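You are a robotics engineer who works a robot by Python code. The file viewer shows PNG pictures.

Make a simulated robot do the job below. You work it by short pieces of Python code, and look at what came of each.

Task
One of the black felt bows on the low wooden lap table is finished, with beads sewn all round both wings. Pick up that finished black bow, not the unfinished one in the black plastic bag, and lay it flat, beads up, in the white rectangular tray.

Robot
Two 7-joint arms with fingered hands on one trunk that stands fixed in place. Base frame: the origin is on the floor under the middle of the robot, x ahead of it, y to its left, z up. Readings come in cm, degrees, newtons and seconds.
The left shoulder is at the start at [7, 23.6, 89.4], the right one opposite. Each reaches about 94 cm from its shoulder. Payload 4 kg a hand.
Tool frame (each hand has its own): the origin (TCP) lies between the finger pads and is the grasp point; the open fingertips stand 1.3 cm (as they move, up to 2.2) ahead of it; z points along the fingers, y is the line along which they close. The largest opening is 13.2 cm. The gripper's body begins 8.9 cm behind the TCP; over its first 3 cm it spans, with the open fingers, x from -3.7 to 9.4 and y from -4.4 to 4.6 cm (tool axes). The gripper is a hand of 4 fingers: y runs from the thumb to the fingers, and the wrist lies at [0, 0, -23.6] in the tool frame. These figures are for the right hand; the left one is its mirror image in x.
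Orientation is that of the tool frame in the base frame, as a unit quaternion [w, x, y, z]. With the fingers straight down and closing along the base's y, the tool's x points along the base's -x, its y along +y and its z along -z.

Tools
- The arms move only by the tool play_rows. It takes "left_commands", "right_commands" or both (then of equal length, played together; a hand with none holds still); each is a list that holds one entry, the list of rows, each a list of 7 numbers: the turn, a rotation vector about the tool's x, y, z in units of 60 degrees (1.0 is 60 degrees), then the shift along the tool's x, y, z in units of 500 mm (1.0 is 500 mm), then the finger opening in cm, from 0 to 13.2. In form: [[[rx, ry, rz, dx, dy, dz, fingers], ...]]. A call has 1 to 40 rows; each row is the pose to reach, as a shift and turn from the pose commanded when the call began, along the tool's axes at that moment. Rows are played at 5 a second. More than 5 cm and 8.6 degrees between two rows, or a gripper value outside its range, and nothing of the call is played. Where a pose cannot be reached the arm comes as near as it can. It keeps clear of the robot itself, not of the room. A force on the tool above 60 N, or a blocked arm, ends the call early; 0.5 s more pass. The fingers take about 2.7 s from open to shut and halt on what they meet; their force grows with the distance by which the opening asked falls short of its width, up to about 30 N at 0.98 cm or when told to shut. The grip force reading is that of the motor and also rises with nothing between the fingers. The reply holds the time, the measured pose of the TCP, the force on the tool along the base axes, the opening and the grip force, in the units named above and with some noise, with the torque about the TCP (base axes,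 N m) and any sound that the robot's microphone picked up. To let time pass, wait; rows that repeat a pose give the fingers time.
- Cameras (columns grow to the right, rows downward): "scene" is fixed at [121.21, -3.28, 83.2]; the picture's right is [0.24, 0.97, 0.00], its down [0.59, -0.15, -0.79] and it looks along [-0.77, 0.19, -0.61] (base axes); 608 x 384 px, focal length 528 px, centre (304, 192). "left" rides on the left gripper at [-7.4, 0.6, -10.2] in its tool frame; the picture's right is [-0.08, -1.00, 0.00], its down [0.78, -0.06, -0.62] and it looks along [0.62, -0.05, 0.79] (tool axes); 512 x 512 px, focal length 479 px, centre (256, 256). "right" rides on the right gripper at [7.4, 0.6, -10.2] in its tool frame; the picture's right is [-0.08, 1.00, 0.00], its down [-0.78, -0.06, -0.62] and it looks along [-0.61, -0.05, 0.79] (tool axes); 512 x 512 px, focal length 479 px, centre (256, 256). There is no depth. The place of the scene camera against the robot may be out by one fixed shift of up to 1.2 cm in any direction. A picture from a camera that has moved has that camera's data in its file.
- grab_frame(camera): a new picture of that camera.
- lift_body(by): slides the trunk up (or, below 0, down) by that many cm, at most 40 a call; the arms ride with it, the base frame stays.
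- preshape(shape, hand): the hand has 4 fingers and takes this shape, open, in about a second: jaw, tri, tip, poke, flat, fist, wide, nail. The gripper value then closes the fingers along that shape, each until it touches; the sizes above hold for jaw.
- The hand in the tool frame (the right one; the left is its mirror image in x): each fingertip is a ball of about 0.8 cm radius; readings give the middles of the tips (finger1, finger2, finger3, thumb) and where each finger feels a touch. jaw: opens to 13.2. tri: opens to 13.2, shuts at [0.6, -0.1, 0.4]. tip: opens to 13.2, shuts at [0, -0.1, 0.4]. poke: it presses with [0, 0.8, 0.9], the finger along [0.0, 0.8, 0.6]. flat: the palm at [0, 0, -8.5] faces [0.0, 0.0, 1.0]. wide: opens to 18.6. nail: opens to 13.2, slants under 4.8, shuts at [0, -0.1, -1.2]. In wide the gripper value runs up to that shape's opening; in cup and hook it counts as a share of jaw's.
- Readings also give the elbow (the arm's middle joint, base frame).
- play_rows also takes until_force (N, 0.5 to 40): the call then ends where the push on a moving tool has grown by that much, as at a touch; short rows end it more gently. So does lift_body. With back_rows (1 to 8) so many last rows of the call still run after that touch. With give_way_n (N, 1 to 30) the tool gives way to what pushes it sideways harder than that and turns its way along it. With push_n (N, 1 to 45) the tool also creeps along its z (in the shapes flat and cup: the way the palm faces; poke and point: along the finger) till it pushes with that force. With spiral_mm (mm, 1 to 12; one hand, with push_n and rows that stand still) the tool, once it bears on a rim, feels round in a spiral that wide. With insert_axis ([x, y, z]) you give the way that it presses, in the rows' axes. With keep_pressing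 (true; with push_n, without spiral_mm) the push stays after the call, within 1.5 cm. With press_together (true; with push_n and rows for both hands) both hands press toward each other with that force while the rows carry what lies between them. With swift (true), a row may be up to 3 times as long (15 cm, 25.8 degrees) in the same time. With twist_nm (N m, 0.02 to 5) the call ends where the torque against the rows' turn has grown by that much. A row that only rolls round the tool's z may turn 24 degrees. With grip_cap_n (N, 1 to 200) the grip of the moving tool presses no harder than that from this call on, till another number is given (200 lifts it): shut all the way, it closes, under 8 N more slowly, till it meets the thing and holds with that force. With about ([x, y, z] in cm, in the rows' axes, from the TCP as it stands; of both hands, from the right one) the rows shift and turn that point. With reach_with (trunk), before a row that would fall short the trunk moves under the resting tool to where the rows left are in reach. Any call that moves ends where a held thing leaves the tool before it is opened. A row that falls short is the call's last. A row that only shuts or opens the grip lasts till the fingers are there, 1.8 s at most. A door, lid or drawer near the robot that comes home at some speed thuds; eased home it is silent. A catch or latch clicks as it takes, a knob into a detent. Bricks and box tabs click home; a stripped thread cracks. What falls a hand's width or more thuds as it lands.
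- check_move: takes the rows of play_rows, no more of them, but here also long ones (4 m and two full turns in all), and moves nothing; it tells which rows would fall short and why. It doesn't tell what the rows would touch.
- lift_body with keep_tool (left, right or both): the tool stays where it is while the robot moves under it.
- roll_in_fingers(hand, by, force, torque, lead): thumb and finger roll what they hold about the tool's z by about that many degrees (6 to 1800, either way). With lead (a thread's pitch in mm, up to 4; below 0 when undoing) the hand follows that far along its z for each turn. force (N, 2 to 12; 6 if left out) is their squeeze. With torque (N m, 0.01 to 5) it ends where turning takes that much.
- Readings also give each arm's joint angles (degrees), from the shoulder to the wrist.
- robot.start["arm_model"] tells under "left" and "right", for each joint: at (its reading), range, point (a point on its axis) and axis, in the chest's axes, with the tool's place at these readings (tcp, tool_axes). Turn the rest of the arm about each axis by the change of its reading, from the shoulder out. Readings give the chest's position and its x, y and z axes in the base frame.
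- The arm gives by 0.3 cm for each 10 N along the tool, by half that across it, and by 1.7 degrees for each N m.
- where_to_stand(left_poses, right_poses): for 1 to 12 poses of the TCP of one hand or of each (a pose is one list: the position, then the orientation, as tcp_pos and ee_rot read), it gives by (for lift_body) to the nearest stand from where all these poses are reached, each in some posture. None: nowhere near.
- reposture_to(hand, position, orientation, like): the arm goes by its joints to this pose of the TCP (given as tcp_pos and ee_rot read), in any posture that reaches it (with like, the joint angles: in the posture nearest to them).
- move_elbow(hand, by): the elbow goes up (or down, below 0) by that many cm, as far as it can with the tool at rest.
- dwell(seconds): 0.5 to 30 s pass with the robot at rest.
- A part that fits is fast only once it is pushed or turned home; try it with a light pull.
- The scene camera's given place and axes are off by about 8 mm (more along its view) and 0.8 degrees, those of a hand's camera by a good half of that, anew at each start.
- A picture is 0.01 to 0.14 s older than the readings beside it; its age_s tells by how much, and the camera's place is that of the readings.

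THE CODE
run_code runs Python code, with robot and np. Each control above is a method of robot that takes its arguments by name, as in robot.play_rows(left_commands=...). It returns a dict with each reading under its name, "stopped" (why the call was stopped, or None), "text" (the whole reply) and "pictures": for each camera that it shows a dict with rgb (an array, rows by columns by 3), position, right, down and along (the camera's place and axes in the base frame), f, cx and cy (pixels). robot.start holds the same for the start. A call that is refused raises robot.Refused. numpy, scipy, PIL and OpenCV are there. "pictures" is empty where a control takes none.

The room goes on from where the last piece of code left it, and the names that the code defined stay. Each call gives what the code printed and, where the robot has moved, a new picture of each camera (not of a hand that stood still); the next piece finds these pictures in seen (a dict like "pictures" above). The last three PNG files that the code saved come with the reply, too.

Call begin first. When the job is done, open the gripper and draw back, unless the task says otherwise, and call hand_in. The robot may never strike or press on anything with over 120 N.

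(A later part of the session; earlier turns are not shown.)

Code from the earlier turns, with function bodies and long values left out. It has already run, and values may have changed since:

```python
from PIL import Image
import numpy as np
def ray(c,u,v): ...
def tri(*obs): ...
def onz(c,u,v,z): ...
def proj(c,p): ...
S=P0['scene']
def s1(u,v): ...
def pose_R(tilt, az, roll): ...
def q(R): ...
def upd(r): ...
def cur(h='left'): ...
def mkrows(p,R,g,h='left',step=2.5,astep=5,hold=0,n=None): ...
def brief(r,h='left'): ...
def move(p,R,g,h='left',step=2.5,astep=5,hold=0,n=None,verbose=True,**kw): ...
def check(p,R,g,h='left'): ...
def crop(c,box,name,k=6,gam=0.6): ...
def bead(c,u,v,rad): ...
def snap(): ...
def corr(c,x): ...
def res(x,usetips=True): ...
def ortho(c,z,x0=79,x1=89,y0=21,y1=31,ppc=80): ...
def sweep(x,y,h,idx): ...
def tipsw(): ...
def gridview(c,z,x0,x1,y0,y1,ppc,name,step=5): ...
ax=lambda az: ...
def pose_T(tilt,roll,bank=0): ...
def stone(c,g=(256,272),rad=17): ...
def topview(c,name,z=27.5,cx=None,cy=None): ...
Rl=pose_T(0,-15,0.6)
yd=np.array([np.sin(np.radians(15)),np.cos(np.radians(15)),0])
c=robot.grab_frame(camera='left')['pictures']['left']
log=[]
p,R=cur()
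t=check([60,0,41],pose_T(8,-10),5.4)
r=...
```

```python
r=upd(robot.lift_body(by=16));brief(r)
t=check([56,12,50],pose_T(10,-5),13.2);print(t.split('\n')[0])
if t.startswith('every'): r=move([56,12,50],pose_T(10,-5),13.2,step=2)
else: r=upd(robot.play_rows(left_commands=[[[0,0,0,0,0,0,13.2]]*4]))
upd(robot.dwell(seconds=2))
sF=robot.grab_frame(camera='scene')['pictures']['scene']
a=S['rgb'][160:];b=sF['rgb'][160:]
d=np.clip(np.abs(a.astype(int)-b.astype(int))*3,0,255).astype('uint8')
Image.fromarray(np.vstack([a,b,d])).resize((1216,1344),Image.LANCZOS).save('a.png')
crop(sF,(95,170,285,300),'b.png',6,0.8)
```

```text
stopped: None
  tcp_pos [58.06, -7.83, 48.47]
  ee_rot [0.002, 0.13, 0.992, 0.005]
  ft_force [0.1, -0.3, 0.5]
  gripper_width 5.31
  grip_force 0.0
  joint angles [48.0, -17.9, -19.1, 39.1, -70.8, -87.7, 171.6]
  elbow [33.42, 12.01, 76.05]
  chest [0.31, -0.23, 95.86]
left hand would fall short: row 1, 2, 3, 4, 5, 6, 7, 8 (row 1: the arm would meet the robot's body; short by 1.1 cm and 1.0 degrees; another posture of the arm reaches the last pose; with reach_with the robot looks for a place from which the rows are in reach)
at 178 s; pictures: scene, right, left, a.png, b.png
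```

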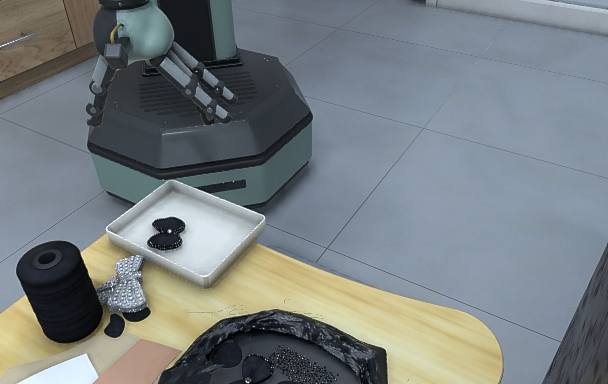

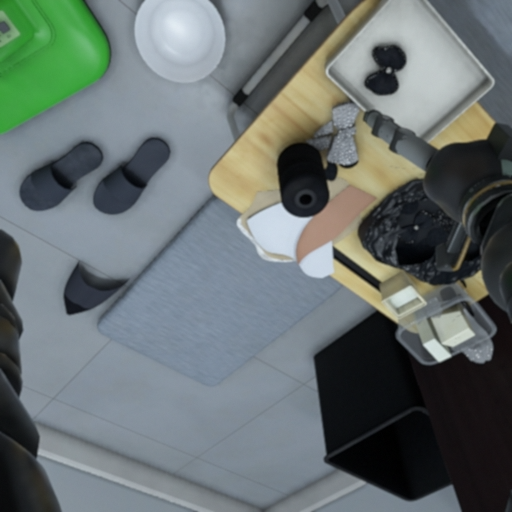

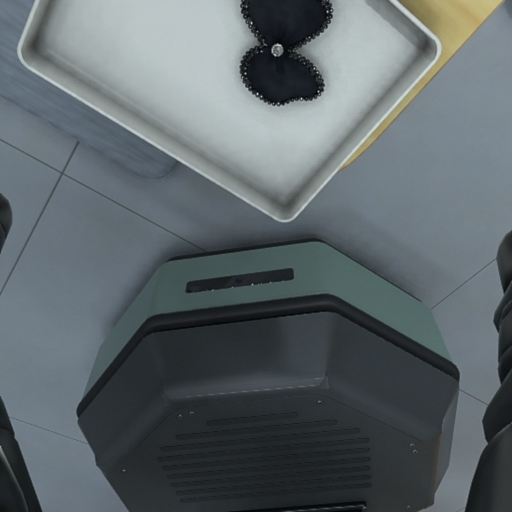

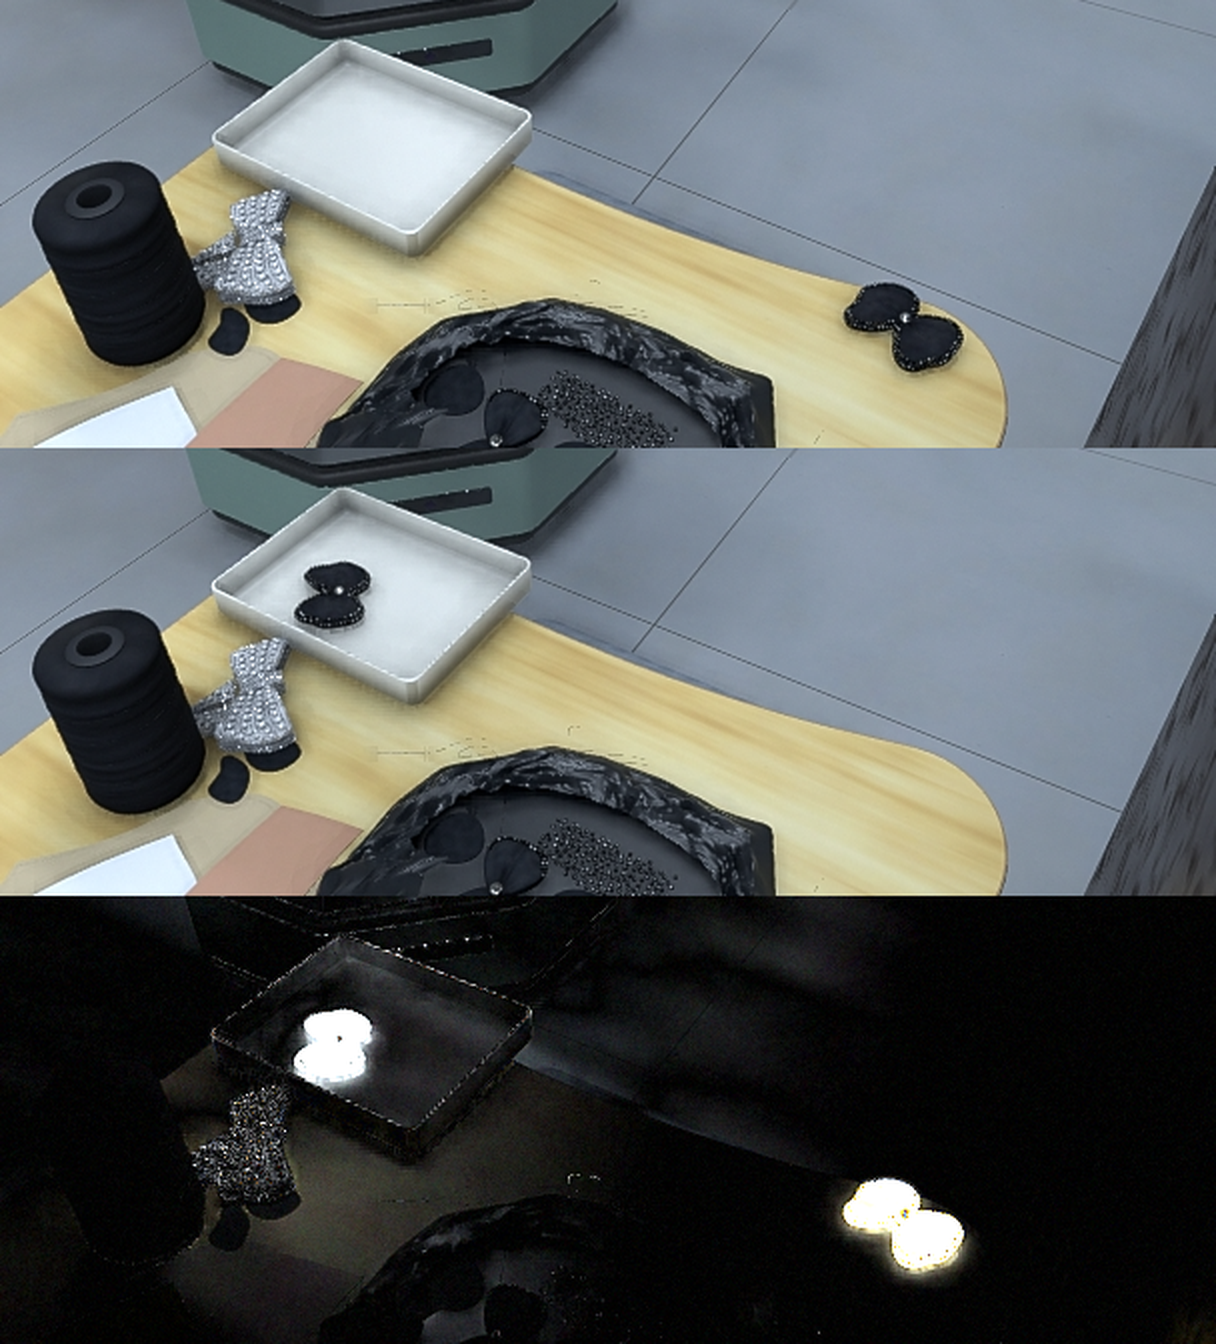

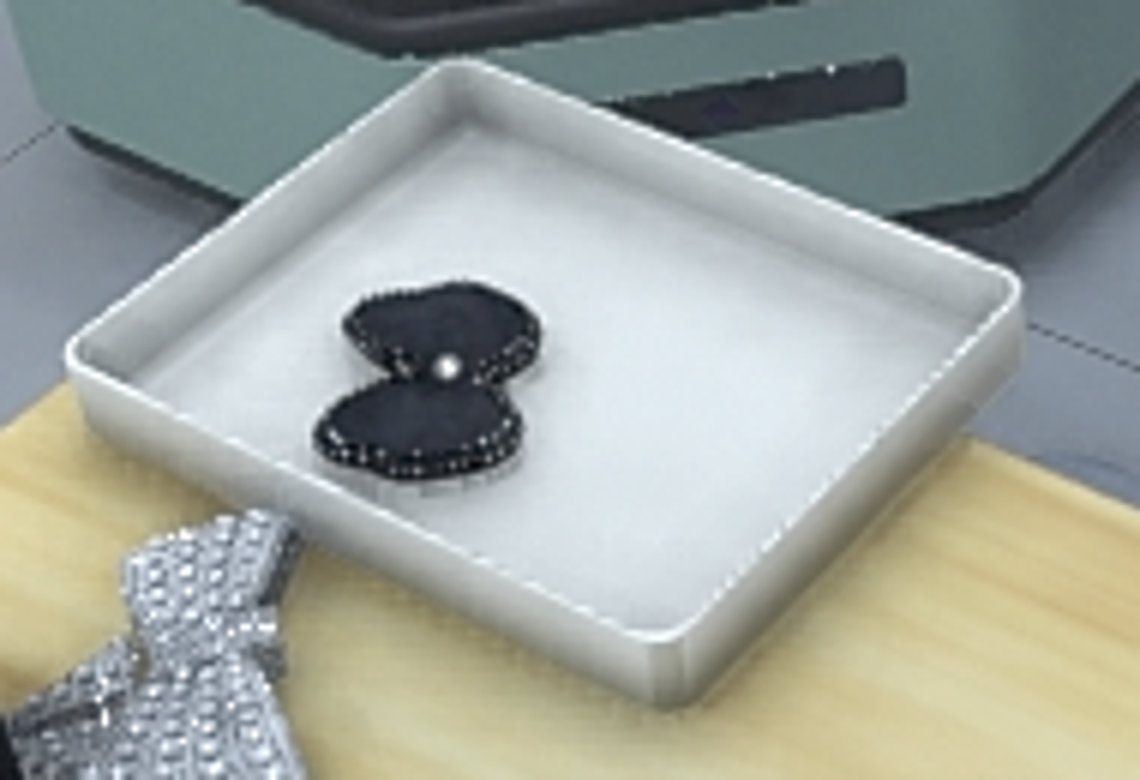

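Request:
hand_in()

```text
Handed in.
```

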